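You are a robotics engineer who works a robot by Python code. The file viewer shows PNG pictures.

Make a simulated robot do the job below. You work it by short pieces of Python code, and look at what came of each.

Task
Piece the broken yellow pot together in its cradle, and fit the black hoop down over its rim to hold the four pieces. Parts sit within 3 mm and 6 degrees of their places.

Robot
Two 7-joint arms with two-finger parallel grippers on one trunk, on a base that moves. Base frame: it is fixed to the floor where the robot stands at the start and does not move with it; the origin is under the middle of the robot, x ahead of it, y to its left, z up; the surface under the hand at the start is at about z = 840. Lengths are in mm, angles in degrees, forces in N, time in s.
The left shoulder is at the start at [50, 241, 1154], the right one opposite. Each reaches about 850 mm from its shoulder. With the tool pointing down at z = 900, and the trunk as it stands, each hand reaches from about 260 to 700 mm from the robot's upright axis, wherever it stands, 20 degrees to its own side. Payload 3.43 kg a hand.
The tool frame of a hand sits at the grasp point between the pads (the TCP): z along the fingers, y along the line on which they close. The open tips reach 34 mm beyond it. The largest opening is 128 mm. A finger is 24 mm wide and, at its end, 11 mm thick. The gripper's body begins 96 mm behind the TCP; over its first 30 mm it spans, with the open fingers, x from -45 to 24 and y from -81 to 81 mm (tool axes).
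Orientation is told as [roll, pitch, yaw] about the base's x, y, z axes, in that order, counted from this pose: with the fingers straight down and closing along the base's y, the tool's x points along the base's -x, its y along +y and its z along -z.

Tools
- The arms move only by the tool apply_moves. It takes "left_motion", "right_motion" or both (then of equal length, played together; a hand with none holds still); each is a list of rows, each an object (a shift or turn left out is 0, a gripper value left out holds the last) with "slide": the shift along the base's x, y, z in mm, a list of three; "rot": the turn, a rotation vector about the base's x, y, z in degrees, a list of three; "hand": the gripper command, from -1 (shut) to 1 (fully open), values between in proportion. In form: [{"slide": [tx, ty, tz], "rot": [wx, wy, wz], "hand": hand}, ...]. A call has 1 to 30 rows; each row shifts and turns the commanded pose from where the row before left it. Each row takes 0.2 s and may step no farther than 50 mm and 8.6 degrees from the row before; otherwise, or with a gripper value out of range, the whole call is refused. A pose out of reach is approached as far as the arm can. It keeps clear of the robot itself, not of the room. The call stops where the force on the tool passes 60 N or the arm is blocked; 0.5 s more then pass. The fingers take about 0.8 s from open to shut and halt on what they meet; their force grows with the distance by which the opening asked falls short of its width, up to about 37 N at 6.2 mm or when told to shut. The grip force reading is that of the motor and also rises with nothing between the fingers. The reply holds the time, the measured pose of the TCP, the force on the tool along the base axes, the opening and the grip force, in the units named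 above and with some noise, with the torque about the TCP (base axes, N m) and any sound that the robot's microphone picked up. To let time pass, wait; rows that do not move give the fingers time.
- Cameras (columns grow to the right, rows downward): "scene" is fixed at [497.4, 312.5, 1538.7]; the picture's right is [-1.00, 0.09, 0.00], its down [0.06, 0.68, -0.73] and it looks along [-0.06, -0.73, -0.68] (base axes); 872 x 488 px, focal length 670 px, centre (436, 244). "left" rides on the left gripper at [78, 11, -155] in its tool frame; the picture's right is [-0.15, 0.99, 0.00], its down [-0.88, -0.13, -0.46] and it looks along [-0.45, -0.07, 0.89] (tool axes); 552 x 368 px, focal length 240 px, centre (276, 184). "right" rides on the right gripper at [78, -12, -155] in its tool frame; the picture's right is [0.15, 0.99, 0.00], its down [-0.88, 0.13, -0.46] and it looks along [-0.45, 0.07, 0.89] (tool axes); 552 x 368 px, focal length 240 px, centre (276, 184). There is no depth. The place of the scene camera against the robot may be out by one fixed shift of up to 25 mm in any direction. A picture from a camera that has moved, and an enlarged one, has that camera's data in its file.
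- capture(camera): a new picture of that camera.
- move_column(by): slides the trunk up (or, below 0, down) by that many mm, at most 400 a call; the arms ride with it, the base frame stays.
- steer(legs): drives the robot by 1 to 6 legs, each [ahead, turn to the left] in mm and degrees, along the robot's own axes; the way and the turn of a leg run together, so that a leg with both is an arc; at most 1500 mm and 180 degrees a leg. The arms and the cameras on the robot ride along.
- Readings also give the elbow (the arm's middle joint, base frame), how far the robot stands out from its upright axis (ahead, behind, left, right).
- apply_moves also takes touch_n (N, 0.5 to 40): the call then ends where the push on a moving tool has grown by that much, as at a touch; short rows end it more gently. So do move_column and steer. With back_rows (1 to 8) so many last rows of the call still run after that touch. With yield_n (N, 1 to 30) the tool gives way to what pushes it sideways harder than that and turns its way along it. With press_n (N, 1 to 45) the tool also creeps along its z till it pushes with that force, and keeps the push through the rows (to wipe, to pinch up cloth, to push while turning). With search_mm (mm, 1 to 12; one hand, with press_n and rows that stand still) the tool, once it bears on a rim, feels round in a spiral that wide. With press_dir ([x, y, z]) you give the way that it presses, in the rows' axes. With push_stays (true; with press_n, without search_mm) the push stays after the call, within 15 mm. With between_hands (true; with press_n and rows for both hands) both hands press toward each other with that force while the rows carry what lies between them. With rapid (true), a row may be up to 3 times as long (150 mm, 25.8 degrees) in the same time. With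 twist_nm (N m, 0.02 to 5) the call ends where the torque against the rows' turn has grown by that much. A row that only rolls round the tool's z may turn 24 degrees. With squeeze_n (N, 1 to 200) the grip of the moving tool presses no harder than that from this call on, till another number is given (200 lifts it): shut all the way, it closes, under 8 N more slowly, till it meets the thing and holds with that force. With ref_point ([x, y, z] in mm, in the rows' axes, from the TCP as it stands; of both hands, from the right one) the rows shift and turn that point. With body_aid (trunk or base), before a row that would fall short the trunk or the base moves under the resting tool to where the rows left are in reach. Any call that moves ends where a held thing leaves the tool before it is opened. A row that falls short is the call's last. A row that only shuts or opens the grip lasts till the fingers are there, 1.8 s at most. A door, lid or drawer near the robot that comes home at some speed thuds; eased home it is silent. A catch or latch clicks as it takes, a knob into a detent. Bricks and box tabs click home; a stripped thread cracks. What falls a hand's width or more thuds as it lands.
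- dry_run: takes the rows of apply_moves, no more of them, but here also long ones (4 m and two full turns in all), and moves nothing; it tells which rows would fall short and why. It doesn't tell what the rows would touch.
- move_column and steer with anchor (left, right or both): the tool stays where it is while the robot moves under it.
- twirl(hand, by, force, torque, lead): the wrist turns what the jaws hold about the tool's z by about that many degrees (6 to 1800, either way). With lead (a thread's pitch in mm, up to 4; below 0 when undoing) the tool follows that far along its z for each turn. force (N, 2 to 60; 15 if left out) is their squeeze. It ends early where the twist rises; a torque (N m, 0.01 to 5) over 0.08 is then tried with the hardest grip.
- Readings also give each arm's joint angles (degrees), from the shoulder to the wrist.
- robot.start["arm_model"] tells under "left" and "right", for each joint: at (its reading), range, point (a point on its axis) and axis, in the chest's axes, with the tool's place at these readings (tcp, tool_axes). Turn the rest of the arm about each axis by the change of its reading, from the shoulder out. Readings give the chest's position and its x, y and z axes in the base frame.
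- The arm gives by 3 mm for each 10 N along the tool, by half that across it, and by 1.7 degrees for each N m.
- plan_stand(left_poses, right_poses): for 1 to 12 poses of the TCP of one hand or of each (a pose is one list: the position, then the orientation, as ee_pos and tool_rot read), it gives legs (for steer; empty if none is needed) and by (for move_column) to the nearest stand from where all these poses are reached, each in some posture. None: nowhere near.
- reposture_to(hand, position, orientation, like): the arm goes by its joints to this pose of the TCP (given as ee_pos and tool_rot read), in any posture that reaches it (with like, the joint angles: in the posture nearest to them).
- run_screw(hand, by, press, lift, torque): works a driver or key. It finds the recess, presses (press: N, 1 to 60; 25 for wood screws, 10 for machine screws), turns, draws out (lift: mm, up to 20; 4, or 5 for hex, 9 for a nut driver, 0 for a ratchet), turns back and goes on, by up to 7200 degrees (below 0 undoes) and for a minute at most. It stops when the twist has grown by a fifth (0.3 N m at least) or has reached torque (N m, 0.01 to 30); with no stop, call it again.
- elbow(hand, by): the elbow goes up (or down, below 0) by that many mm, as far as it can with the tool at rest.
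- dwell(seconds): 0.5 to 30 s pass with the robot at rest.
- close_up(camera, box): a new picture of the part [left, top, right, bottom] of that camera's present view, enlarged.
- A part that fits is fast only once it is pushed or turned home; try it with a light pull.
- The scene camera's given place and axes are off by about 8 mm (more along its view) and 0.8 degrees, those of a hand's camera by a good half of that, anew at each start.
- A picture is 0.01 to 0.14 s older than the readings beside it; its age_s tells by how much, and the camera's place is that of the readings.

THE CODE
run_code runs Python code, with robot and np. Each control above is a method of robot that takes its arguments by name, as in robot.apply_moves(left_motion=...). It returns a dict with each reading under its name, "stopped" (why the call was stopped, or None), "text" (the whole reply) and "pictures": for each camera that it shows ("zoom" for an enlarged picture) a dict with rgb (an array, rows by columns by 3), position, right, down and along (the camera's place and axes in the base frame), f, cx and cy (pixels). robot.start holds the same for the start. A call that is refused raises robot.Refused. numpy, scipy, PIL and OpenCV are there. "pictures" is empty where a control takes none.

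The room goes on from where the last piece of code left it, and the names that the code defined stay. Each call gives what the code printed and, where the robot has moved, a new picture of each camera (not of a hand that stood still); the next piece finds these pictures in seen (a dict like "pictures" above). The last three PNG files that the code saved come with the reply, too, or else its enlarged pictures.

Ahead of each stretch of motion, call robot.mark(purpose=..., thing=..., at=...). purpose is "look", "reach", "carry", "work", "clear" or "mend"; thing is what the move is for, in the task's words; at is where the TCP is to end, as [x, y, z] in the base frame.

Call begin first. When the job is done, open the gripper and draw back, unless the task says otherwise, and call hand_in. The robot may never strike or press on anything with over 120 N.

Request:
begin()

```text
The code runs in /workdir/runs/start0.
t: 0.0
left_ee_pos: [299.0, -52.5, 1227.1]
left_tool_rot: [-0.1, 0.0, 0.0]
left_contact_force: [0.2, 1.3, 0.5]
left_ft_torque: [0.01, 0.01, -0.02]
left_width: 127.8
left_gripper_force: 0.0
left_joint angles: [138.7, 2.7, -87.0, 79.6, -42.2, 101.7, -96.4]
left_elbow: [254.1, 233.1, 1390.5]
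right_ee_pos: [272.1, -347.0, 1158.3]
right_tool_rot: [0.0, -0.1, 0.0]
right_contact_force: [-0.5, 0.6, -0.4]
right_ft_torque: [-0.01, 0.01, -0.02]
right_width: 127.8
right_gripper_force: 0.1
right_joint angles: [17.3, 126.2, 13.9, 119.1, 137.0, -98.0, 31.4]
right_elbow: [12.4, -488.9, 1339.7]
trunk travel left (down, up): [-325.0, 76.0]
robot x, y, heading: [0.6, 0.9, -0.0]
stands out: [346.0, 280.0, 297.0, 563.0]
chest position: [-0.5, -0.7, 1153.6]
chest axes: [[1.0, 0.0, 0.0], [0.0, 1.0, 0.0], [0.0, 0.0, 1.0]]
at 0 s; pictures: scene, right, left
```

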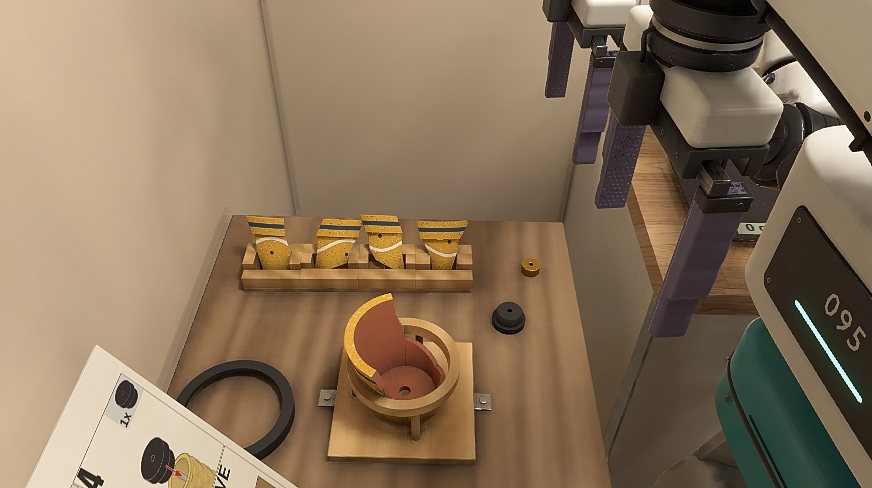

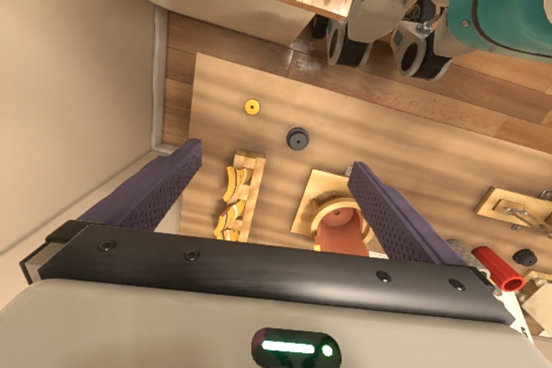

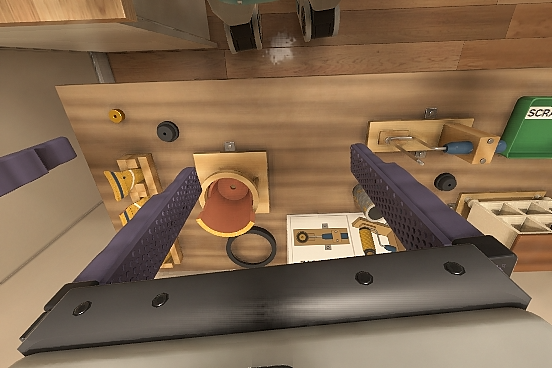

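```python
from PIL import Image
import json
print(robot.start.keys())
for c,p in robot.start['pictures'].items():
    print(c,{k:(np.round(v,3).tolist() if k!='rgb' else v.shape) for k,v in p.items()})
Z={}
def zoom(cam,box,name):
    r=robot.close_up(camera=cam,box=box)
    p=r['pictures']['zoom']
    Z[name]=p
    Image.fromarray(p['rgb']).save(name+'.png')
    print(name,{k:(np.round(v,3).tolist() if k!='rgb' else v.shape) for k,v in p.items()})
    return p
zoom('scene',[230,195,490,310],'s_rack')
zoom('scene',[310,280,500,470],'s_pot')
zoom('left',[90,100,330,280],'l_all')
print(robot.start['arm_model'])
```

```text
dict_keys(['stopped', 'text', 't', 'left_ee_pos', 'left_tool_rot', 'left_contact_force', 'left_ft_torque', 'left_width', 'left_gripper_force', 'left_joint angles', 'left_elbow', 'right_ee_pos', 'right_tool_rot', 'right_contact_force', 'right_ft_torque', 'right_width', 'right_gripper_force', 'right_joint angles', 'right_elbow', 'trunk travel left (down, up)', 'robot x, y, heading', 'stands out', 'chest position', 'chest axes', 'pictures', 'arm_model'])
scene {'position': [497.4, 312.5, 1538.7], 'right': [-0.996, 0.085, 0.0], 'down': [0.058, 0.679, -0.732], 'along': [-0.062, -0.729, -0.682], 'f': 670.4, 'cx': 436.0, 'cy': 244.0, 'age_s': 0.021, 'rgb': (488, 872, 3)}
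right {'position': [193.2, -356.5, 1314.2], 'right': [-0.146, 0.989, 0.0], 'down': [0.881, 0.13, 0.455], 'along': [0.45, 0.067, -0.891], 'f': 239.6, 'cx': 276.0, 'cy': 184.0, 'age_s': 0.045, 'rgb': (368, 552, 3)}
left {'position': [223.8, -42.1, 1383.0], 'right': [0.145, 0.989, -0.001], 'down': [0.881, -0.129, 0.456], 'along': [0.451, -0.067, -0.89], 'f': 239.6, 'cx': 276.0, 'cy': 184.0, 'age_s': 0.037, 'rgb': (368, 552, 3)}
s_rack {'position': [497.4, 312.5, 1538.7], 'right': [-0.996, 0.085, 0.0], 'down': [0.058, 0.679, -0.732], 'along': [-0.062, -0.729, -0.682], 'f': 2248.4, 'cx': 690.9, 'cy': 215.5, 'age_s': 0.021, 'rgb': (488, 872, 3)}
s_pot {'position': [497.4, 312.5, 1538.7], 'right': [-0.996, 0.085, 0.0], 'down': [0.058, 0.679, -0.732], 'along': [-0.062, -0.729, -0.682], 'f': 1721.8, 'cx': 515.6, 'cy': -92.5, 'age_s': 0.021, 'rgb': (488, 872, 3)}
l_all {'position': [223.8, -42.1, 1383.0], 'right': [0.145, 0.989, -0.001], 'down': [0.881, -0.129, 0.456], 'along': [0.451, -0.067, -0.89], 'f': 489.9, 'cx': 410.9, 'cy': 171.7, 'age_s': 0.037, 'rgb': (368, 552, 3)}
{'left': {'at': [138.66, 2.68, -87.0, 79.59, -42.24, 101.69, -96.43], 'range': [[-66.0, 170.0], [-23.0, 147.0], [-147.0, 147.0], [2.0, 144.0], [-164.0, 164.0], [-115.0, 115.0], [-172.0, 172.0]], 'point': [[50.0, 176.7, 0.0], [50.0, 241.1, 0.0], [111.4, 245.5, 69.8], [254.4, 235.7, 233.9], [278.0, 146.8, 268.0], [300.6, -51.6, 309.6], [300.7, -51.7, 254.6]], 'axis': [[0.0, -1.0, 0.0], [-0.7508, 0.0, 0.6605], [-0.6598, -0.0467, -0.75], [0.7514, -0.0523, -0.6578], [-0.1108, 0.9727, -0.204], [0.9936, 0.1133, 0.0005], [-0.0007, 0.0014, 1.0]], 'slides': [False, False, False, False, False, False, False], 'tcp': [300.8, -51.9, 73.6], 'tool_axes': [[-1.0, -0.0013, -0.0007], [-0.0013, 1.0, -0.0014], [0.0007, -0.0014, -1.0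]]}, 'right': {'at': [17.31, 126.24, 13.89, 119.06, 136.97, -98.02, 31.36], 'range': [[-66.0, 170.0], [-23.0, 147.0], [-147.0, 147.0], [2.0, 144.0], [-164.0, 164.0], [-115.0, 115.0], [-172.0, 172.0]], 'point': [[50.0, -176.8, 0.0], [50.0, -241.2, 0.0], [33.6, -316.2, 52.5], [12.9, -488.3, 184.5], [99.4, -451.5, 212.4], [271.8, -346.3, 240.9], [271.8, -346.3, 185.9]], 'axis': [[0.0, -1.0, 0.0], [-0.9547, 0.0, -0.2975], [-0.1759, -0.8065, 0.5645], [-0.4621, 0.5739, 0.6761], [0.8452, 0.5158, 0.1399], [0.5209, -0.8536, -0.0005], [0.0, 0.0006, -1.0]], 'slides': [False, False, False, False, False, False, False], 'tcp': [271.8, -346.2, 4.9], 'tool_axes': [[-1.0, -0.0006, 0.0], [-0.0006, 1.0, 0.0006], [0.0, 0.0006, -1.0]]}}
at 0 s; pictures: s_rack.png, s_pot.png, l_all.png
```

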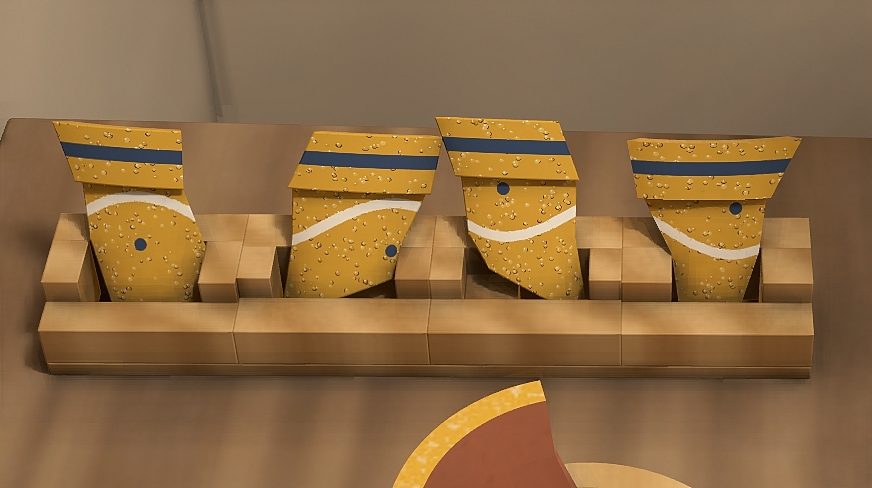

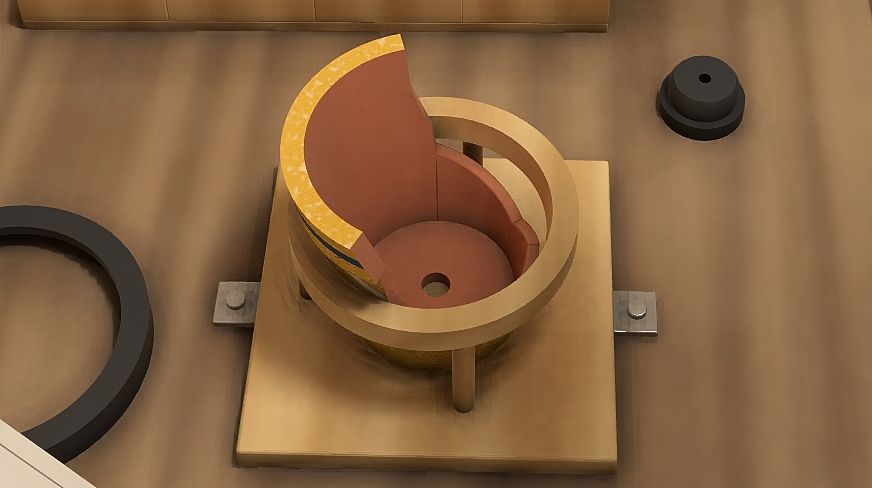

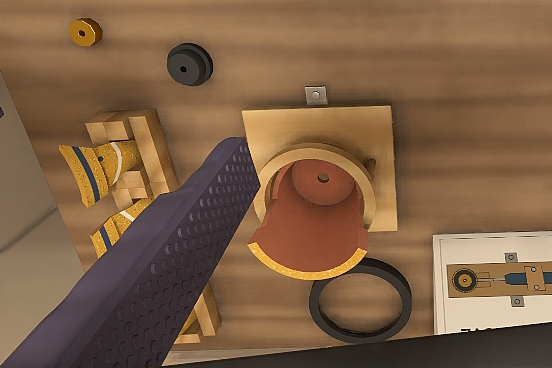

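```python
zoom('scene',[238,205,368,290],'s_r1')
zoom('scene',[350,205,480,290],'s_r2')
zoom('scene',[335,285,475,435],'s_pot2')
```

```text
s_r1 {'position': [497.4, 312.5, 1538.7], 'right': [-0.996, 0.085, 0.0], 'down': [0.058, 0.679, -0.732], 'along': [-0.062, -0.729, -0.682], 'f': 3848.8, 'cx': 1199.6, 'cy': 223.9, 'age_s': 0.021, 'rgb': (488, 872, 3)}
s_r2 {'position': [497.4, 312.5, 1538.7], 'right': [-0.996, 0.085, 0.0], 'down': [0.058, 0.679, -0.732], 'along': [-0.062, -0.729, -0.682], 'f': 3848.8, 'cx': 556.6, 'cy': 223.9, 'age_s': 0.021, 'rgb': (488, 872, 3)}
s_pot2 {'position': [497.4, 312.5, 1538.7], 'right': [-0.996, 0.085, 0.0], 'down': [0.058, 0.679, -0.732], 'along': [-0.062, -0.729, -0.682], 'f': 2181.0, 'cx': 536.9, 'cy': -133.4, 'age_s': 0.021, 'rgb': (488, 872, 3)}
at 0 s; pictures: s_r1.png, s_r2.png, s_pot2.png
```

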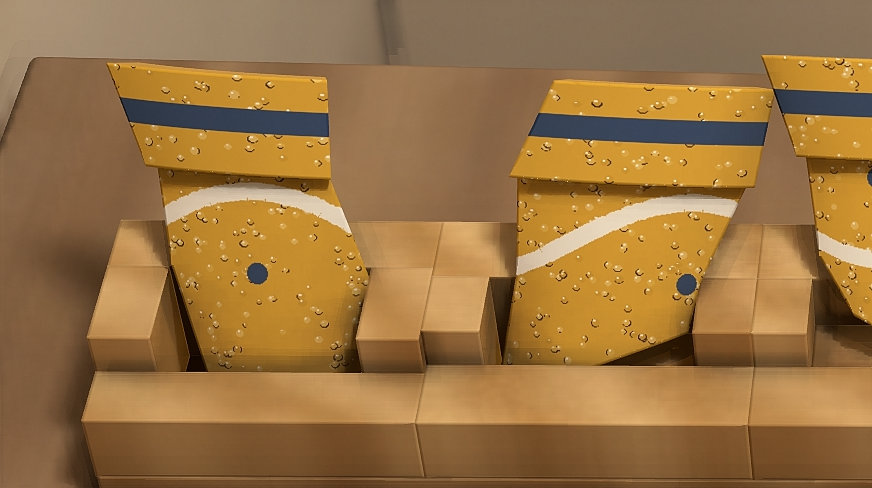

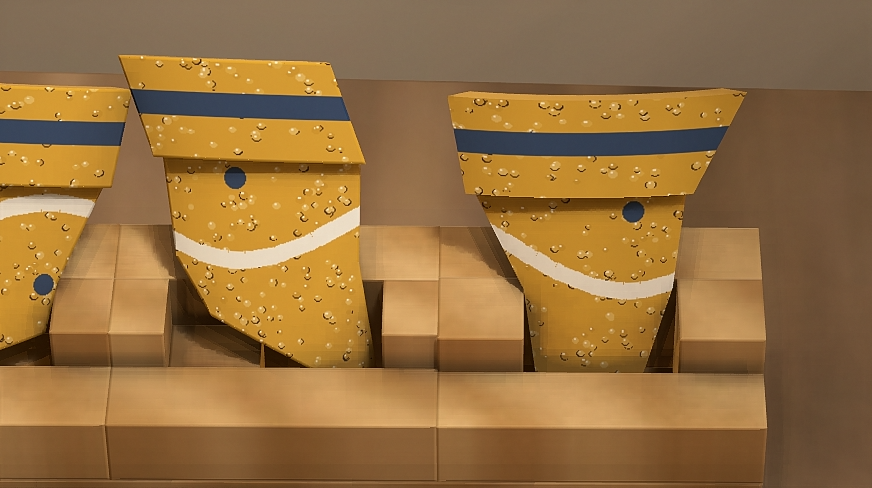

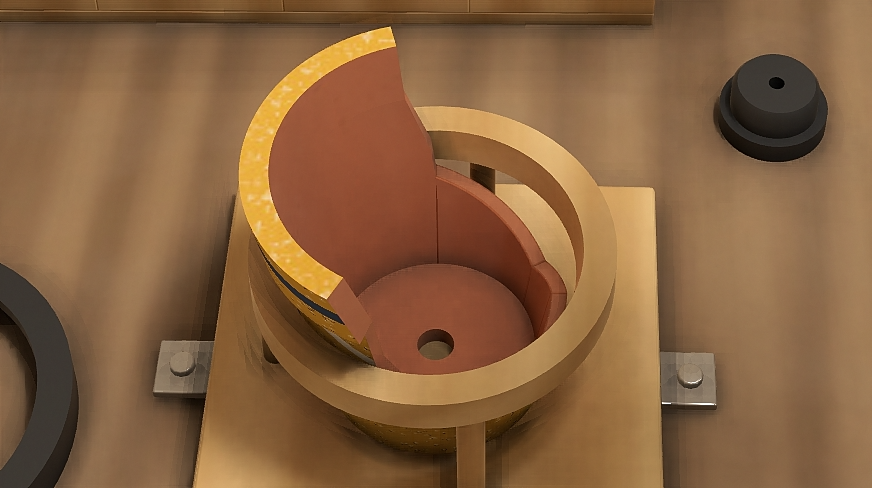

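```python
zoom('right',[190,130,400,260],'r_all')
zoom('left',[185,160,285,270],'l_pot')
zoom('left',[95,140,185,240],'l_rack')
```

```text
r_all {'position': [193.2, -356.5, 1314.2], 'right': [-0.146, 0.989, 0.0], 'down': [0.881, 0.13, 0.455], 'along': [0.45, 0.067, -0.891], 'f': 629.8, 'cx': 226.1, 'cy': 155.1, 'age_s': 0.045, 'rgb': (368, 552, 3)}
l_pot {'position': [223.8, -42.1, 1383.0], 'right': [0.145, 0.989, -0.001], 'down': [0.881, -0.129, 0.456], 'along': [0.451, -0.067, -0.89], 'f': 801.6, 'cx': 413.2, 'cy': 80.3, 'age_s': 0.037, 'rgb': (368, 552, 3)}
l_rack {'position': [223.8, -42.1, 1383.0], 'right': [0.145, 0.989, -0.001], 'down': [0.881, -0.129, 0.456], 'along': [0.451, -0.067, -0.89], 'f': 881.8, 'cx': 776.5, 'cy': 161.9, 'age_s': 0.037, 'rgb': (368, 552, 3)}
at 0 s; pictures: r_all.png, l_pot.png, l_rack.png
```

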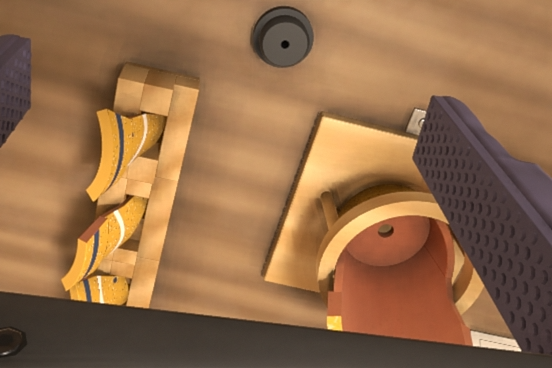

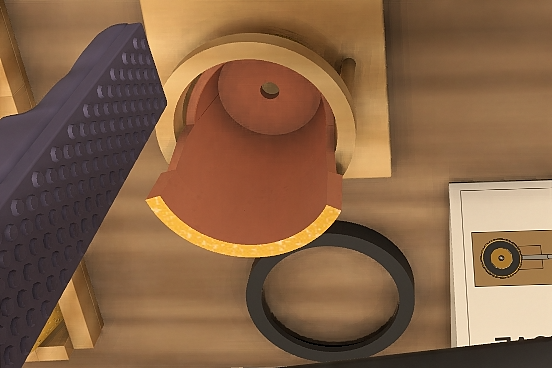

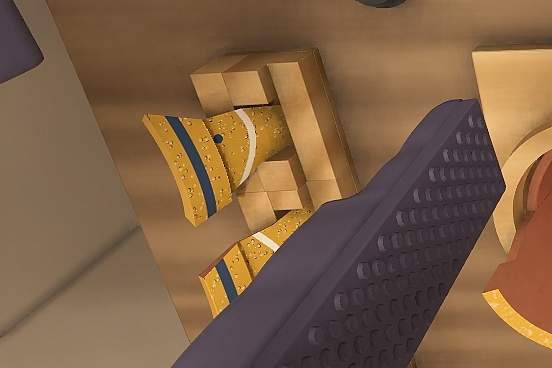

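```python
import cv2
np.set_printoptions(precision=2,suppress=True,linewidth=150)
def ray(p,u,v):
    d=np.array(p['along'])+np.array(p['right'])*(u-p['cx'])/p['f']+np.array(p['down'])*(v-p['cy'])/p['f']
    return np.array(p['position'],float),d/np.linalg.norm(d)
def onz(p,u,v,z):
    o,d=ray(p,u,v); return o+d*(z-o[2])/d[2]
def tri(*obs):
    A=np.zeros((3,3));b=np.zeros(3);R=[]
    for p,u,v in obs:
        o,d=ray(p,u,v);M=np.eye(3)-np.outer(d,d);A+=M;b+=M@o;R.append((o,M))
    x=np.linalg.solve(A,b)
    return x,[round(float(np.linalg.norm(M@(x-o))),1) for o,M in R]
def proj(p,X):
    X=np.atleast_2d(X)-np.array(p['position'])
    z=X@np.array(p['along'])
    return np.stack([p['cx']+p['f']*(X@np.array(p['right']))/z,p['cy']+p['f']*(X@np.array(p['down']))/z],-1)
print('hole',tri((Z['s_pot2'],435.5,344),(Z['l_pot'],270,90),(Z['r_all'],386,230)))
print('knob',tri((Z['s_pot2'],776.5,83),(Z['l_all'],183.5,69),(Z['r_all'],285,44.5)))
print('knob LR',tri((Z['l_all'],183.5,69),(Z['r_all'],285,44.5)))
print('plate corner -x -y',tri((Z['s_pot2'],654,188),(Z['l_all'],242,110),(Z['r_all'],322,113)))
print('screw',tri((Z['s_pot2'],690,375),(Z['l_all'],316,95)))
print('wall top corner -y outer',tri((Z['s_pot2'],391,27),(Z['l_pot'],146,200),(Z['r_all'],328,318)))
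print('wall top corner +y outer',tri((Z['s_pot2'],329,299),(Z['l_pot'],341,210)))
print('shardD top -x',tri((Z['s_r2'],745,92),(Z['l_rack'],143,116),(Z['r_all'],98,112)))
print('shardD top +x',tri((Z['s_r2'],449,96),(Z['l_rack'],194,226),(Z['r_all'],93,201)))
S=robot.start['pictures']['scene']
for uv in [(231,216),(563,222),(610,485)]: print(onz(S,*uv,840))
```

```text
hole (array([ 488.87, -177.29,  843.69]), [8.5, 13.8, 9.6])
knob (array([ 334.8 , -298.84,  843.11]), [11.2, 15.2, 10.0])
knob LR (array([ 322.17, -295.76,  880.49]), [3.1, 3.1])
plate corner -x -y (array([ 393.  , -255.39,  830.45]), [9.8, 14.1, 10.6])
screw (array([ 395.8 , -185.29,  792.74]), [4.0, 4.0])
wall top corner -y outer (array([ 499.91, -242.47,  954.92]), [9.5, 14.6, 7.6])
wall top corner +y outer (array([ 533.47, -132.59,  938.34]), [7.3, 7.3])
shardD top -x (array([ 382.06, -426.75,  903.1 ]), [11.1, 15.9, 6.5])
shardD top +x (array([ 456.3 , -427.37,  905.72]), [10.8, 16.7, 8.0])
[ 754.74 -527.93  840.  ]
[ 228.6  -468.24  840.  ]
[275.44 -29.59 840.  ]
at 0 s; pictures: none, as the robot has not moved
```

```python
zoom('scene',[530,60,660,230],'s_f1')
zoom('scene',[620,260,740,360],'s_f2')
zoom('scene',[160,340,320,480],'s_hoop')
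```

```text
s_f1 {'position': [497.4, 312.5, 1538.7], 'right': [-0.996, 0.085, 0.0], 'down': [0.058, 0.679, -0.732], 'along': [-0.062, -0.729, -0.682], 'f': 1924.4, 'cx': -20.4, 'cy': 528.2, 'age_s': 0.021, 'rgb': (488, 872, 3)}
s_f2 {'position': [497.4, 312.5, 1538.7], 'right': [-0.996, 0.085, 0.0], 'down': [0.058, 0.679, -0.732], 'along': [-0.062, -0.729, -0.682], 'f': 3271.5, 'cx': -754.7, 'cy': -78.1, 'age_s': 0.021, 'rgb': (488, 872, 3)}
s_hoop {'position': [497.4, 312.5, 1538.7], 'right': [-0.996, 0.085, 0.0], 'down': [0.058, 0.679, -0.732], 'along': [-0.062, -0.729, -0.682], 'f': 2336.8, 'cx': 1119.2, 'cy': -334.6, 'age_s': 0.021, 'rgb': (488, 872, 3)}
at 0 s; pictures: s_f1.png, s_f2.png, s_hoop.png
```

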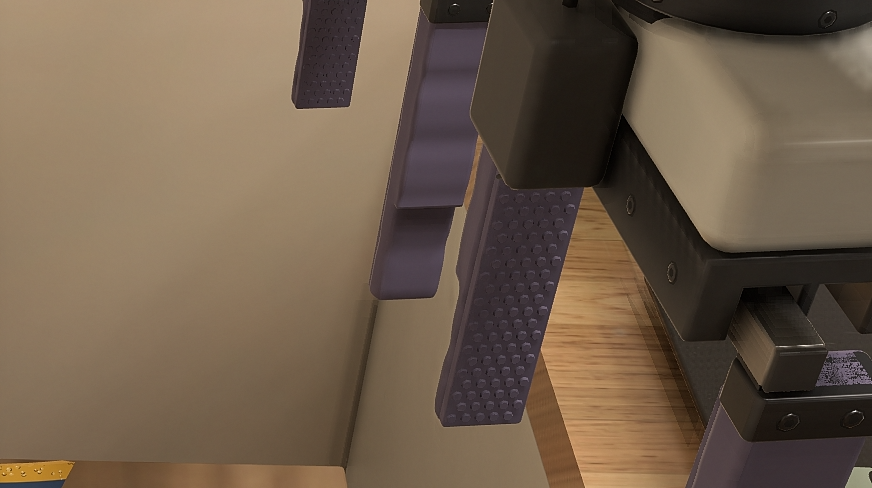

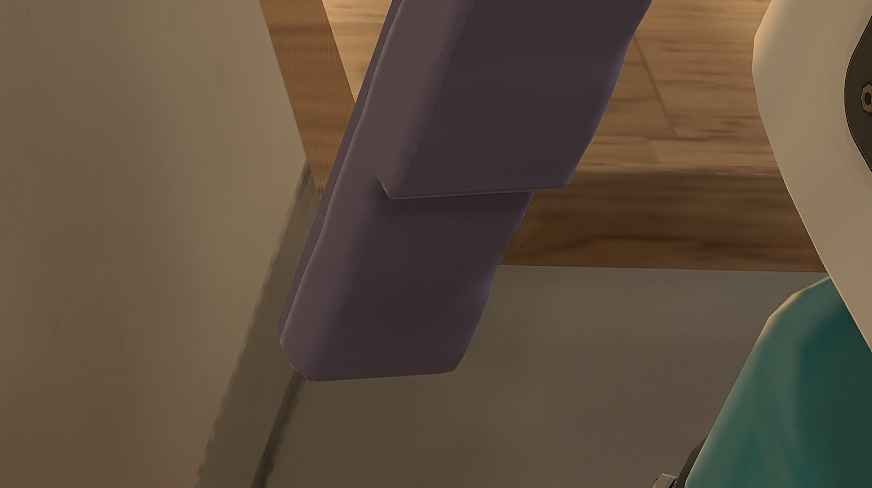

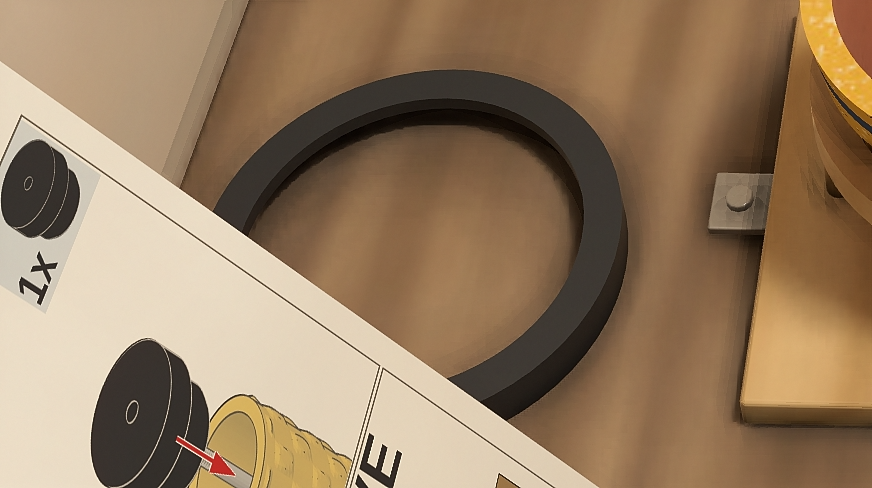

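```python
print(proj(Z['s_f1'],[[272.1,-410.9,1124.3],[272.1,-272.1,1124.3],[299,-116.4,1193.1]]),proj(Z['s_f2'],[299,22.4,1193.1]))
zoom('right',[225,90,375,190],'r_a')
zoom('right',[205,145,345,250],'r_b')
zoom('left',[100,100,280,220],'l_a')
```

```text
[[359.82  57.87]
 [444.58 243.09]
 [532.58 356.32]] [[476.68 236.72]]
r_a {'position': [193.2, -356.5, 1314.2], 'right': [-0.146, 0.989, 0.0], 'down': [0.881, 0.13, 0.455], 'along': [0.45, 0.067, -0.891], 'f': 881.8, 'cx': 187.7, 'cy': 345.9, 'age_s': 0.045, 'rgb': (368, 552, 3)}
r_b {'position': [193.2, -356.5, 1314.2], 'right': [-0.146, 0.989, 0.0], 'down': [0.881, 0.13, 0.455], 'along': [0.45, 0.067, -0.891], 'f': 839.8, 'cx': 279.5, 'cy': 136.7, 'age_s': 0.045, 'rgb': (368, 552, 3)}
l_a {'position': [223.8, -42.1, 1383.0], 'right': [0.145, 0.989, -0.001], 'down': [0.881, -0.129, 0.456], 'along': [0.451, -0.067, -0.89], 'f': 734.8, 'cx': 539.7, 'cy': 257.6, 'age_s': 0.037, 'rgb': (368, 552, 3)}
at 0 s; pictures: r_a.png, r_b.png, l_a.png
```

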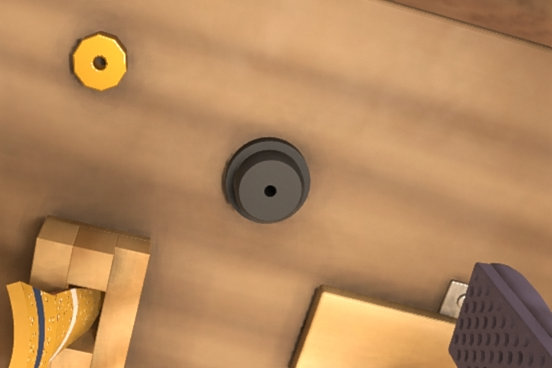

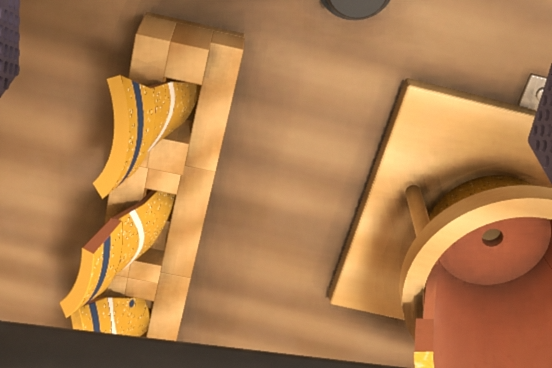

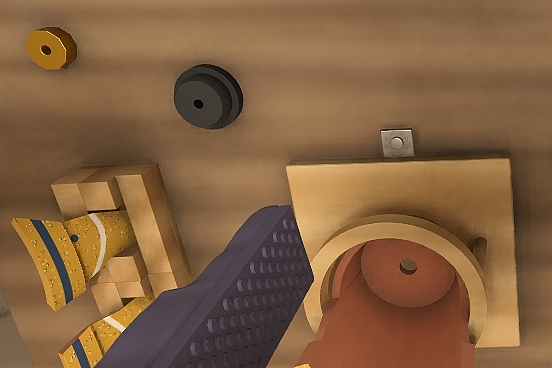

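```python
from scipy.optimize import least_squares
from scipy.spatial.transform import Rotation as Rot
zoom('scene',[470,235,590,345],'s_k')
for c in ['scene','left','right']: Z[c+'0']=robot.start['pictures'][c]
print(Z['right0']['right'],Z['right0']['position'],robot.start['right_ee_pos'])
im=np.hstack([cv2.resize(Z['right0']['rgb'][30:90,170:260],None,fx=6,fy=6,interpolation=cv2.INTER_CUBIC),cv2.resize(Z['left0']['rgb'][60:120,30:120],None,fx=6,fy=6,interpolation=cv2.INTER_CUBIC)])
Image.fromarray(im).save('t.png')
```

```text
s_k {'position': [497.4, 312.5, 1538.7], 'right': [-0.996, 0.085, 0.0], 'down': [0.058, 0.679, -0.732], 'along': [-0.062, -0.729, -0.682], 'f': 2974.1, 'cx': 19.0, 'cy': 39.9, 'age_s': 0.021, 'rgb': (488, 872, 3)}
[-0.15  0.99  0.  ] [ 193.2 -356.5 1314.2] [272.1, -347.0, 1158.3]
at 0 s; pictures: s_k.png, t.png
```

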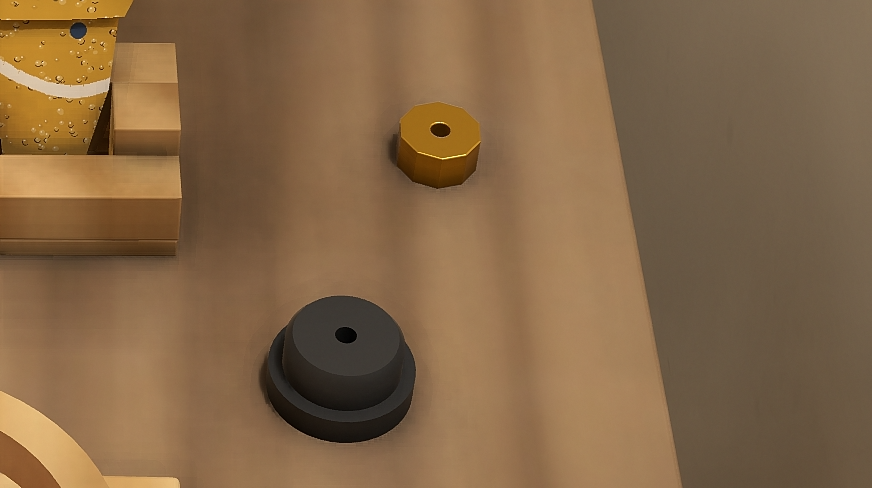

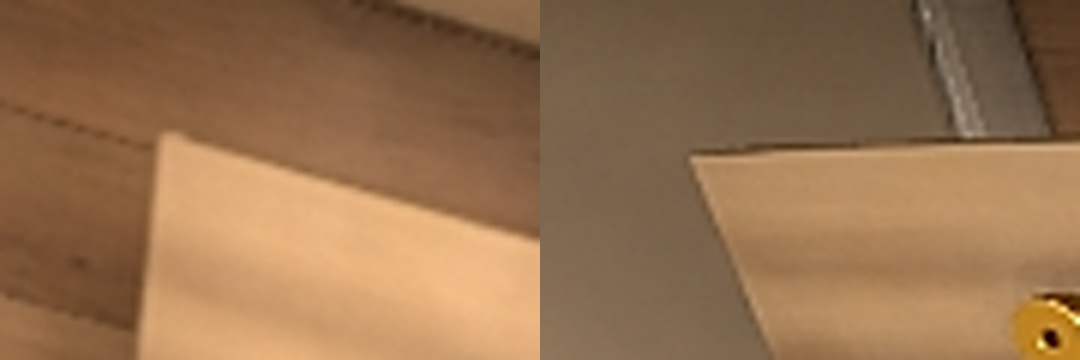

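```python
def camof(name): return {'s':'scene','l':'left','r':'right'}[name[0]]
CAL={c:np.zeros(6) for c in ['scene','left','right']}
def Rm(p):
    R=np.stack([p['right'],p['down'],p['along']],1).astype(float)
    U,_,Vt=np.linalg.svd(R); return U@Vt
def corr(p,c):
    R=Rm(p); R2=R@Rot.from_rotvec(np.radians(c[3:6])).as_matrix()
    q=dict(p); q['position']=np.array(p['position'])+R@c[:3]; q['right'],q['down'],q['along']=R2.T
    return q
def C(name): return corr(Z[name],CAL[camof(name)])
OBS={
'hole':[('s_pot2',435.5,344),('l_pot',270,90),('r_b',492,237.5)],
'knob':[('s_k',346,335),('l_a',198.3,104),('r_a',270.3,191)],
'gear':[('s_k',440.3,129.5),('l_a',45.7,50.3),('r_a',99.8,63)],
'pl_mm':[('s_pot2',654,188),('l_a',286.5,165),('r_b',406,80)],
'pl_mp':[('s_pot',617,460),('l_a',510,158.5)],
'pl_pp':[('s_pot',236,452),('l_pot',391,177)],
'screw':[('s_pot2',690,374),('l_a',396.5,143.5)],
'w_mo':[('s_pot2',391,27),('l_pot',146,200),('r_b',414,352)],
'w_po':[('s_pot2',329,299),('l_pot',341,210)],
'w_pi':[('s_pot2',343.5,278),('l_pot',327,205)],
'w_mi':[('s_pot2',396,46),('l_pot',160,196),('r_b',433.5,352)],
'D_tr':[('s_r2',745,93),('l_rack',143,120),('r_b',121,75)],
'D_tl':[('s_r2',449,96),('l_rack',194,226),('r_b',104,199)],
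'D_dot':[('s_r2',633,212),('l_rack',218.5,139)],
'rack_f':[('s_k',181.5,198),('l_a',156,164),('r_b',244,35)],
'tab':[('scene0',563,222.5),('left0',55.2,86),('right0',197,51.8)],
'f1':[('s_f1',323,107)],'f2':[('s_f1',405,298)],'f3':[('s_f1',482,425)],'f4':[('s_f2',384,376)],
}
FIX={'f1':([272.1,-410.9,1124.3],1.5),'f2':([272.1,-273.1,1124.3],1.5),'f3':([299,-116.4,1193.1],1.5),'f4':([299,21.4,1193.1],1.5)}
ZP={'tab':(840,3)}
def BA(verbose=True):
    names=list(OBS); X0=[]
    for n in names:
        X0.append(FIX[n][0] if n in FIX else tri(*[(C(a),u,v) for a,u,v in OBS[n]])[0])
    cams=['scene','left','right']
    x0=np.concatenate([CAL[c] for c in cams]+[np.ravel(X0)])
    def res(x,det=False):
        cal={c:x[6*i:6*i+6] for i,c in enumerate(cams)};X=x[18:].reshape(-1,3);r=[];cache={};D=[]
        for c in cams:
            s=(15,.7) if c=='scene' else (3,.4)
            r+=list(cal[c][:3]/s[0])+list(cal[c][3:]/s[1])
        for n,P in zip(names,X):
            for a,u,v in OBS[n]:
                if a not in cache: cache[a]=corr(Z[a],cal[camof(a)])
                q=cache[a];d=np.linalg.norm(P-q['position']);mm=d/q['f']
                e=(proj(q,P)[0]-[u,v])*mm
                r+=list(e/np.hypot(mm*0.8,0.3));D.append((n,a,e))
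            if n in FIX: r+=list((P-FIX[n][0])/FIX[n][1])
            if n in ZP: r.append((P[2]-ZP[n][0])/ZP[n][1])
        return D if det else np.array(r)
    s=least_squares(res,x0,loss='soft_l1',f_scale=2)
    for i,c in enumerate(cams): CAL[c]=s.x[6*i:6*i+6]
    global PT
    PT=dict(zip(names,s.x[18:].reshape(-1,3)))
    if verbose:
        print('cost',s.cost,CAL)
        D=res(s.x,True)
        for n in names: print(n,PT[n],[(a,np.round(e,1).tolist()) for m,a,e in D if m==n])
BA()
```

```text
cost 86.58491505516255 {'scene': array([  4.94, -20.16,  -2.2 ,  -0.02,   0.77,  -0.2 ]), 'left': array([ 1.78, -2.82,  3.39,  0.11,  0.51,  0.06]), 'right': array([-0.74,  2.  , -0.36, -0.24, -0.13, -0.16])}
hole [ 477.06 -177.59  863.49] [('s_pot2', [0.0, 0.0]), ('l_pot', [-0.0, 0.6]), ('r_b', [0.1, -0.4])]
knob [ 327.04 -294.43  865.32] [('s_k', [-0.3, -0.2]), ('l_a', [0.3, -0.1]), ('r_a', [0.2, -0.4])]
gear [ 277.4  -390.59  855.49] [('s_k', [-0.3, -0.2]), ('l_a', [0.3, -0.2]), ('r_a', [0.2, -0.4])]
pl_mm [ 383.45 -253.35  851.66] [('s_pot2', [0.1, 0.4]), ('l_a', [-1.4, -0.6]), ('r_b', [0.0, 0.9])]
pl_mp [402.21 -84.2  855.16] [('s_pot', [-0.0, -0.0]), ('l_a', [0.1, -0.1])]
pl_pp [ 570.56 -103.6   853.36] [('s_pot', [0.0, 0.0]), ('l_pot', [-0.0, 0.1])]
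screw [ 380.94 -167.32  847.  ] [('s_pot2', [-0.1, -0.1]), ('l_a', [0.1, -0.2])]
w_mo [ 487.53 -241.71  970.55] [('s_pot2', [-0.2, -0.0]), ('l_pot', [-0.3, 0.0]), ('r_b', [0.3, -0.2])]
w_po [ 512.66 -123.9   970.41] [('s_pot2', [-0.0, -0.1]), ('l_pot', [0.1, -0.1])]
w_pi [ 507.74 -131.84  970.32] [('s_pot2', [-0.0, -0.0]), ('l_pot', [0.1, -0.1])]
w_mi [ 485.91 -231.88  970.9 ] [('s_pot2', [0.1, 0.0]), ('l_pot', [0.1, 0.2]), ('r_b', [-0.1, -0.1])]
D_tr [ 370.78 -412.4   927.97] [('s_r2', [-0.1, -0.4]), ('l_rack', [1.0, -3.6]), ('r_b', [-0.3, 0.5])]
D_tl [ 443.9  -416.95  927.66] [('s_r2', [0.1, -0.1]), ('l_rack', [0.6, 0.8]), ('r_b', [-0.1, -0.6])]
D_dot [ 399.79 -396.18  904.19] [('s_r2', [0.0, 0.0]), ('l_rack', [-0.0, 0.0])]
rack_f [ 368.32 -353.72  856.67] [('s_k', [1.2, 7.9]), ('l_a', [-8.3, 1.7]), ('r_b', [-0.5, 1.5])]
tab [ 202.24 -495.9   840.22] [('scene0', [-0.6, 0.2]), ('left0', [-0.8, -0.9]), ('right0', [0.4, 0.1])]
f1 [ 271.75 -410.97 1124.6 ] [('s_f1', [-0.0, 0.0])]
f2 [ 271.45 -272.84 1124.27] [('s_f1', [-0.1, -0.0])]
f3 [ 300.03 -117.17 1193.45] [('s_f1', [0.1, 0.0])]
f4 [ 298.82   21.72 1192.95] [('s_f2', [-0.0, -0.0])]
at 0 s; pictures: none, as the robot has not moved
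```

```python
del OBS['rack_f']; OBS['D_tr']=[('s_r2',745,93),('r_b',121,75)]
BA()
zoom('scene',[335,288,470,364],'s_p3')
zoom('scene',[335,355,470,431],'s_p4')
zoom('left',[186,165,278,240],'l_p2')
```

```text
cost 12.013813532512552 {'scene': array([  5.55, -19.54,  -1.78,   0.04,   0.72,  -0.17]), 'left': array([ 1.61, -2.37,  2.87,  0.14,  0.52,  0.04]), 'right': array([-1.19,  1.62, -0.82, -0.27, -0.11, -0.13])}
hole [ 477.14 -177.82  863.71] [('s_pot2', [0.1, 0.1]), ('l_pot', [-0.1, 0.6]), ('r_b', [0.1, -0.3])]
knob [ 327.11 -294.77  865.35] [('s_k', [-0.1, -0.1]), ('l_a', [0.3, -0.1]), ('r_a', [0.1, -0.2])]
gear [ 277.43 -391.03  855.47] [('s_k', [-0.1, -0.2]), ('l_a', [0.4, -0.3]), ('r_a', [0.0, -0.1])]
pl_mm [ 383.57 -253.61  851.81] [('s_pot2', [0.2, 0.5]), ('l_a', [-1.4, -0.6]), ('r_b', [-0.0, 1.1])]
pl_mp [402.34 -84.43 855.4 ] [('s_pot', [0.0, 0.0]), ('l_a', [-0.0, 0.0])]
pl_pp [ 570.53 -103.7   853.91] [('s_pot', [0.1, 0.1]), ('l_pot', [-0.1, 0.2])]
screw [ 381.1  -167.62  847.12] [('s_pot2', [-0.0, -0.0]), ('l_a', [0.0, -0.0])]
w_mo [ 487.61 -241.96  970.67] [('s_pot2', [-0.2, -0.0]), ('l_pot', [-0.3, -0.1]), ('r_b', [0.3, -0.1])]
w_po [ 512.65 -123.92  970.82] [('s_pot2', [-0.1, -0.1]), ('l_pot', [0.1, -0.2])]
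w_pi [ 507.74 -131.86  970.73] [('s_pot2', [-0.0, -0.1]), ('l_pot', [0.1, -0.1])]
w_mi [ 485.98 -232.12  971.03] [('s_pot2', [0.0, -0.0]), ('l_pot', [0.1, 0.0]), ('r_b', [-0.1, 0.0])]
D_tr [ 370.64 -412.82  927.28] [('s_r2', [0.1, 0.1]), ('r_b', [-0.2, 0.3])]
D_tl [ 444.   -417.39  927.71] [('s_r2', [0.1, -0.1]), ('l_rack', [0.5, 0.6]), ('r_b', [-0.2, -0.3])]
D_dot [ 399.95 -396.49  904.4 ] [('s_r2', [0.0, 0.0]), ('l_rack', [-0.0, 0.0])]
tab [ 202.21 -496.4   840.23] [('scene0', [-0.3, 0.2]), ('left0', [-0.5, -1.0]), ('right0', [0.1, 0.4])]
f1 [ 271.78 -411.01 1124.64] [('s_f1', [-0.0, 0.0])]
f2 [ 271.49 -272.83 1124.25] [('s_f1', [-0.1, -0.0])]
f3 [ 300.02 -117.06 1193.34] [('s_f1', [0.1, 0.0])]
f4 [ 298.86   21.82 1192.85] [('s_f2', [-0.0, -0.0])]
s_p3 {'position': [497.4, 312.5, 1538.7], 'right': [-0.996, 0.085, 0.0], 'down': [0.058, 0.679, -0.732], 'along': [-0.062, -0.729, -0.682], 'f': 4304.6, 'cx': 651.1, 'cy': -282.5, 'age_s': 0.021, 'rgb': (488, 872, 3)}
s_p4 {'position': [497.4, 312.5, 1538.7], 'right': [-0.996, 0.085, 0.0], 'down': [0.058, 0.679, -0.732], 'along': [-0.062, -0.729, -0.682], 'f': 4304.6, 'cx': 651.1, 'cy': -712.7, 'age_s': 0.021, 'rgb': (488, 872, 3)}
l_p2 {'position': [223.8, -42.1, 1383.0], 'right': [0.145, 0.989, -0.001], 'down': [0.881, -0.129, 0.456], 'along': [0.451, -0.067, -0.89], 'f': 1175.7, 'cx': 491.9, 'cy': 93.2, 'age_s': 0.037, 'rgb': (368, 552, 3)}
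at 0 s; pictures: s_p3.png, s_p4.png, l_p2.png
```

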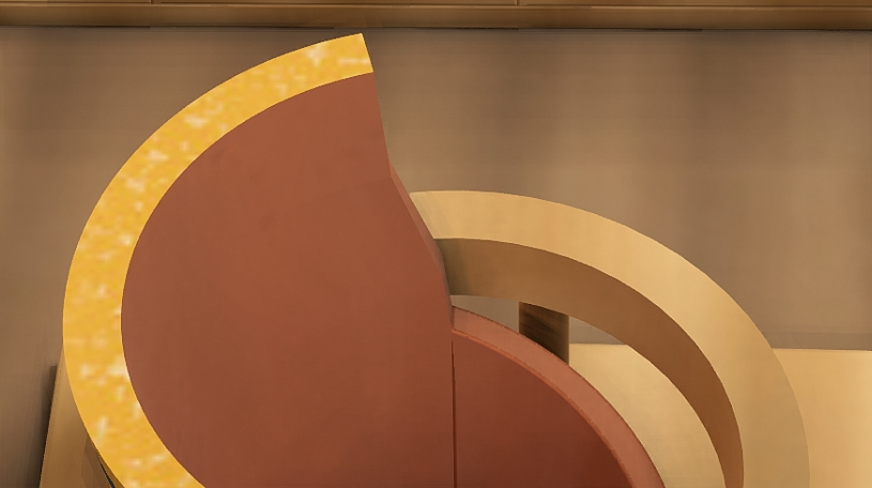

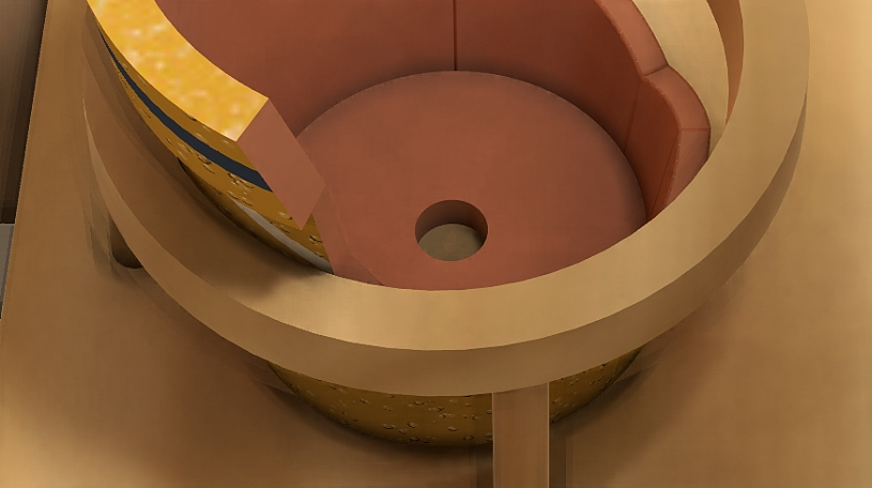

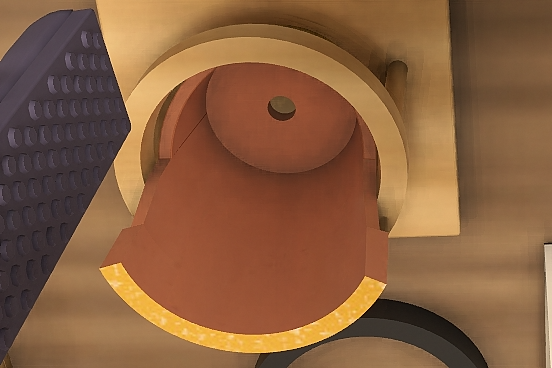

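```python
from scipy.ndimage import map_coordinates,gaussian_filter
def fitc(obs,x0,fixc=None):
    def res(x):
        r=[]
        for a,pts in obs:
            p=C(a)
            for u,v in pts:
                P=onz(p,u,v,x[2]); r.append(np.hypot(*(P[:2]-x[:2]))-x[3])
        if fixc is not None: r+=list((x[:2]-fixc)*3)
        return r
    s=least_squares(res,x0);return s.x,np.round(s.fun,1)
c0=np.array([477.1,-177.8])
print('ring out',fitc([('s_p3',[(460,190),(809,486),(775,349)]),('s_p4',[(430,350),(809,60)]),('l_p2',[(260,37),(114,165),(408,170)])],[477,-178,925,70]))
print('ring in',fitc([('s_p3',[(455,238),(743,480)]),('s_p4',[(435,290),(743,50)]),('l_p2',[(260,62),(140,165),(381,170)])],[477,-178,925,60]))
print('floor',fitc([('s_p4',[(455,70),(646,215),(300,133)]),('l_p2',[(280,173),(206,100),(357,112)])],[477,-178,863,38]))
print('hoop out',fitc([('s_hoop',[(450,69),(215,210),(622,205),(487,400)]),('l_pot',[(246,295),(325,361),(406,295)])],[650,-178,860,70]))
print('hoop in',fitc([('s_hoop',[(450,99),(245,230),(584,210),(450,379)]),('l_pot',[(261,298),(325,351),(391,298),(330,246)])],[650,-178,860,60]))
def circ(c,z,r,a0=0,a1=360,n=200):
    t=np.radians(np.linspace(a0,a1,n));return np.stack([c[0]+r*np.cos(t),c[1]+r*np.sin(t),np.full(n,z)],1)
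def overlay(name,curves,fn=None,sc=1,cols=None,p=None):
    p=p or C(name); im=cv2.resize(p['rgb'],None,fx=sc,fy=sc,interpolation=cv2.INTER_CUBIC).copy()
    for i,cv in enumerate(curves):
        uv=(proj(p,cv)+.5)*sc-.5
        cv2.polylines(im,[np.round(uv*8).astype(np.int32)],False,cols[i] if cols else (0,255,255),1,cv2.LINE_AA,3)
    if fn: Image.fromarray(im).save(fn)
    return im
def edgepts(name,P,w=5):
    p=C(name);g=gaussian_filter(p['rgb'].astype(float),(0.8,0.8,0));uv=proj(p,P);t=np.gradient(uv,axis=0);t/=np.linalg.norm(t,axis=1)[:,None];n=np.stack([-t[:,1],t[:,0]],1)
    s=np.arange(-w,w+.01,.25);out=[]
    for a,b in zip(uv,n):
        q=a+s[:,None]*b
        if q.min()<1 or q[:,0].max()>g.shape[1]-2 or q[:,1].max()>g.shape[0]-2: continue
        v=np.stack([map_coordinates(g[...,k],[q[:,1],q[:,0]],order=1) for k in range(3)],1)
        d=np.linalg.norm(v[4:]-v[:-4],axis=1);i=d.argmax()
        if 0<i<len(d)-1 and d[i]>4: out.append(q[i+2])
    return out
for r in (65,55):
    x,f=fitc([(a,edgepts(a,circ(c0,970.8,r,-78,54,40))) for a in ['s_pot2','l_p2','s_p3']],[477,-178,970.8,r]);print(x,np.std(f))
```

```text
ring out (array([ 476.74, -177.6 ,  924.02,   65.75]), array([-0. , -0.2,  0.3,  0.1, -0.1,  0. , -0.1, -0. ]))
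ring in (array([ 476.89, -178.04,  923.37,   53.89]), array([-0. , -0. , -0.1, -0. ,  0.1,  0. ,  0.1]))
floor (array([ 477.07, -177.77,  864.02,   37.18]), array([ 0. , -0. ,  0.1, -0.1, -0.1,  0. ]))
hoop out (array([ 684.55, -176.66,  855.98,   70.65]), array([ 0.9,  1.1,  0.8,  2.1, -2.4,  0.4, -3. ]))
hoop in (array([ 684.84, -176.66,  855.75,   57.77]), array([ 0.4,  0.5,  0.9,  2. , -2. ,  1.1, -3.1,  0.1]))
[ 476.8  -178.31  970.23   65.34] 0.16854167585298993
[ 476.83 -178.38  970.13   55.29] 0.14655205466283275
at 0 s; pictures: none, as the robot has not moved
```

```python
c0=np.array([476.9,-178.1]);ZR=970.4
def cyl(P): 
    d=np.array(P)[:2]-c0;return np.array([np.hypot(*d),np.degrees(np.arctan2(d[1],d[0])),P[2]-ZR])
for n,o in {'collar +y':[('s_p4',301,228),('l_p2',389,232)],'inner bend +y':[('s_p4',326,187),('l_p2',366,227)],'top o':[('s_p4',237,141),('l_p2',387,284)],'top i':[('s_p4',269,98),('l_p2',365,275)],'-y top o':[('s_p3',362,33),('l_p2',99,267)],'-y top i':[('s_p3',373,71),('l_p2',121,262)],'-y bend':[('s_p3',391,172),('l_p2',141,226)]}.items():
    X,e=tri(*[(C(a),u,v) for a,u,v in o]);print(n,cyl(X),e)
def crop(name,box,sc,fn=None,grid=20):
    a=Z[name]['rgb'] if isinstance(name,str) else name
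    l,t,r,b=box;im=cv2.resize(a[t:b,l:r],None,fx=sc,fy=sc,interpolation=cv2.INTER_CUBIC).copy()
    if grid:
        for x in range(-(-l//grid)*grid,r,grid):
            X=int((x-l+.5)*sc);cv2.line(im,(X,0),(X,6),(255,255,255),1);cv2.putText(im,str(x),(X-10,18),0,.35,(255,255,255),1)
        for y in range(-(-t//grid)*grid,b,grid):
            Y=int((y-t+.5)*sc);cv2.line(im,(0,Y),(6,Y),(255,255,255),1);cv2.putText(im,str(y),(8,Y+4),0,.35,(255,255,255),1)
    if fn: Image.fromarray(im).save(fn)
    return im
zoom('right',[205,155,297,247],'r_c')
zoom('right',[210,160,272,202],'r_d')
zoom('right',[205,195,275,242],'r_e')
```

```text
collar +y [ 61.22  64.02 -24.5 ] [0.3, 0.3]
inner bend +y [ 51.19  63.67 -25.32] [0.4, 0.4]
top o [65.36 56.28  0.47] [0.0, 0.0]
top i [55.23 56.08 -0.12] [0.1, 0.1]
-y top o [ 65.17 -80.66  -0.31] [0.3, 0.3]
-y top i [ 54.84 -80.55   0.37] [0.2, 0.2]
-y bend [ 51.35 -82.36 -23.53] [0.2, 0.2]
r_c {'position': [193.2, -356.5, 1314.2], 'right': [-0.146, 0.989, 0.0], 'down': [0.881, 0.13, 0.455], 'along': [0.45, 0.067, -0.891], 'f': 958.5, 'cx': 376.0, 'cy': 116.0, 'age_s': 0.045, 'rgb': (368, 552, 3)}
r_d {'position': [193.2, -356.5, 1314.2], 'right': [-0.146, 0.989, 0.0], 'down': [0.881, 0.13, 0.455], 'along': [0.45, 0.067, -0.891], 'f': 2099.5, 'cx': 582.7, 'cy': 210.3, 'age_s': 0.045, 'rgb': (368, 552, 3)}
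r_e {'position': [193.2, -356.5, 1314.2], 'right': [-0.146, 0.989, 0.0], 'down': [0.881, 0.13, 0.455], 'along': [0.45, 0.067, -0.891], 'f': 1876.1, 'cx': 557.9, 'cy': -86.1, 'age_s': 0.045, 'rgb': (368, 552, 3)}
at 0 s; pictures: r_c.png, r_d.png, r_e.png
```

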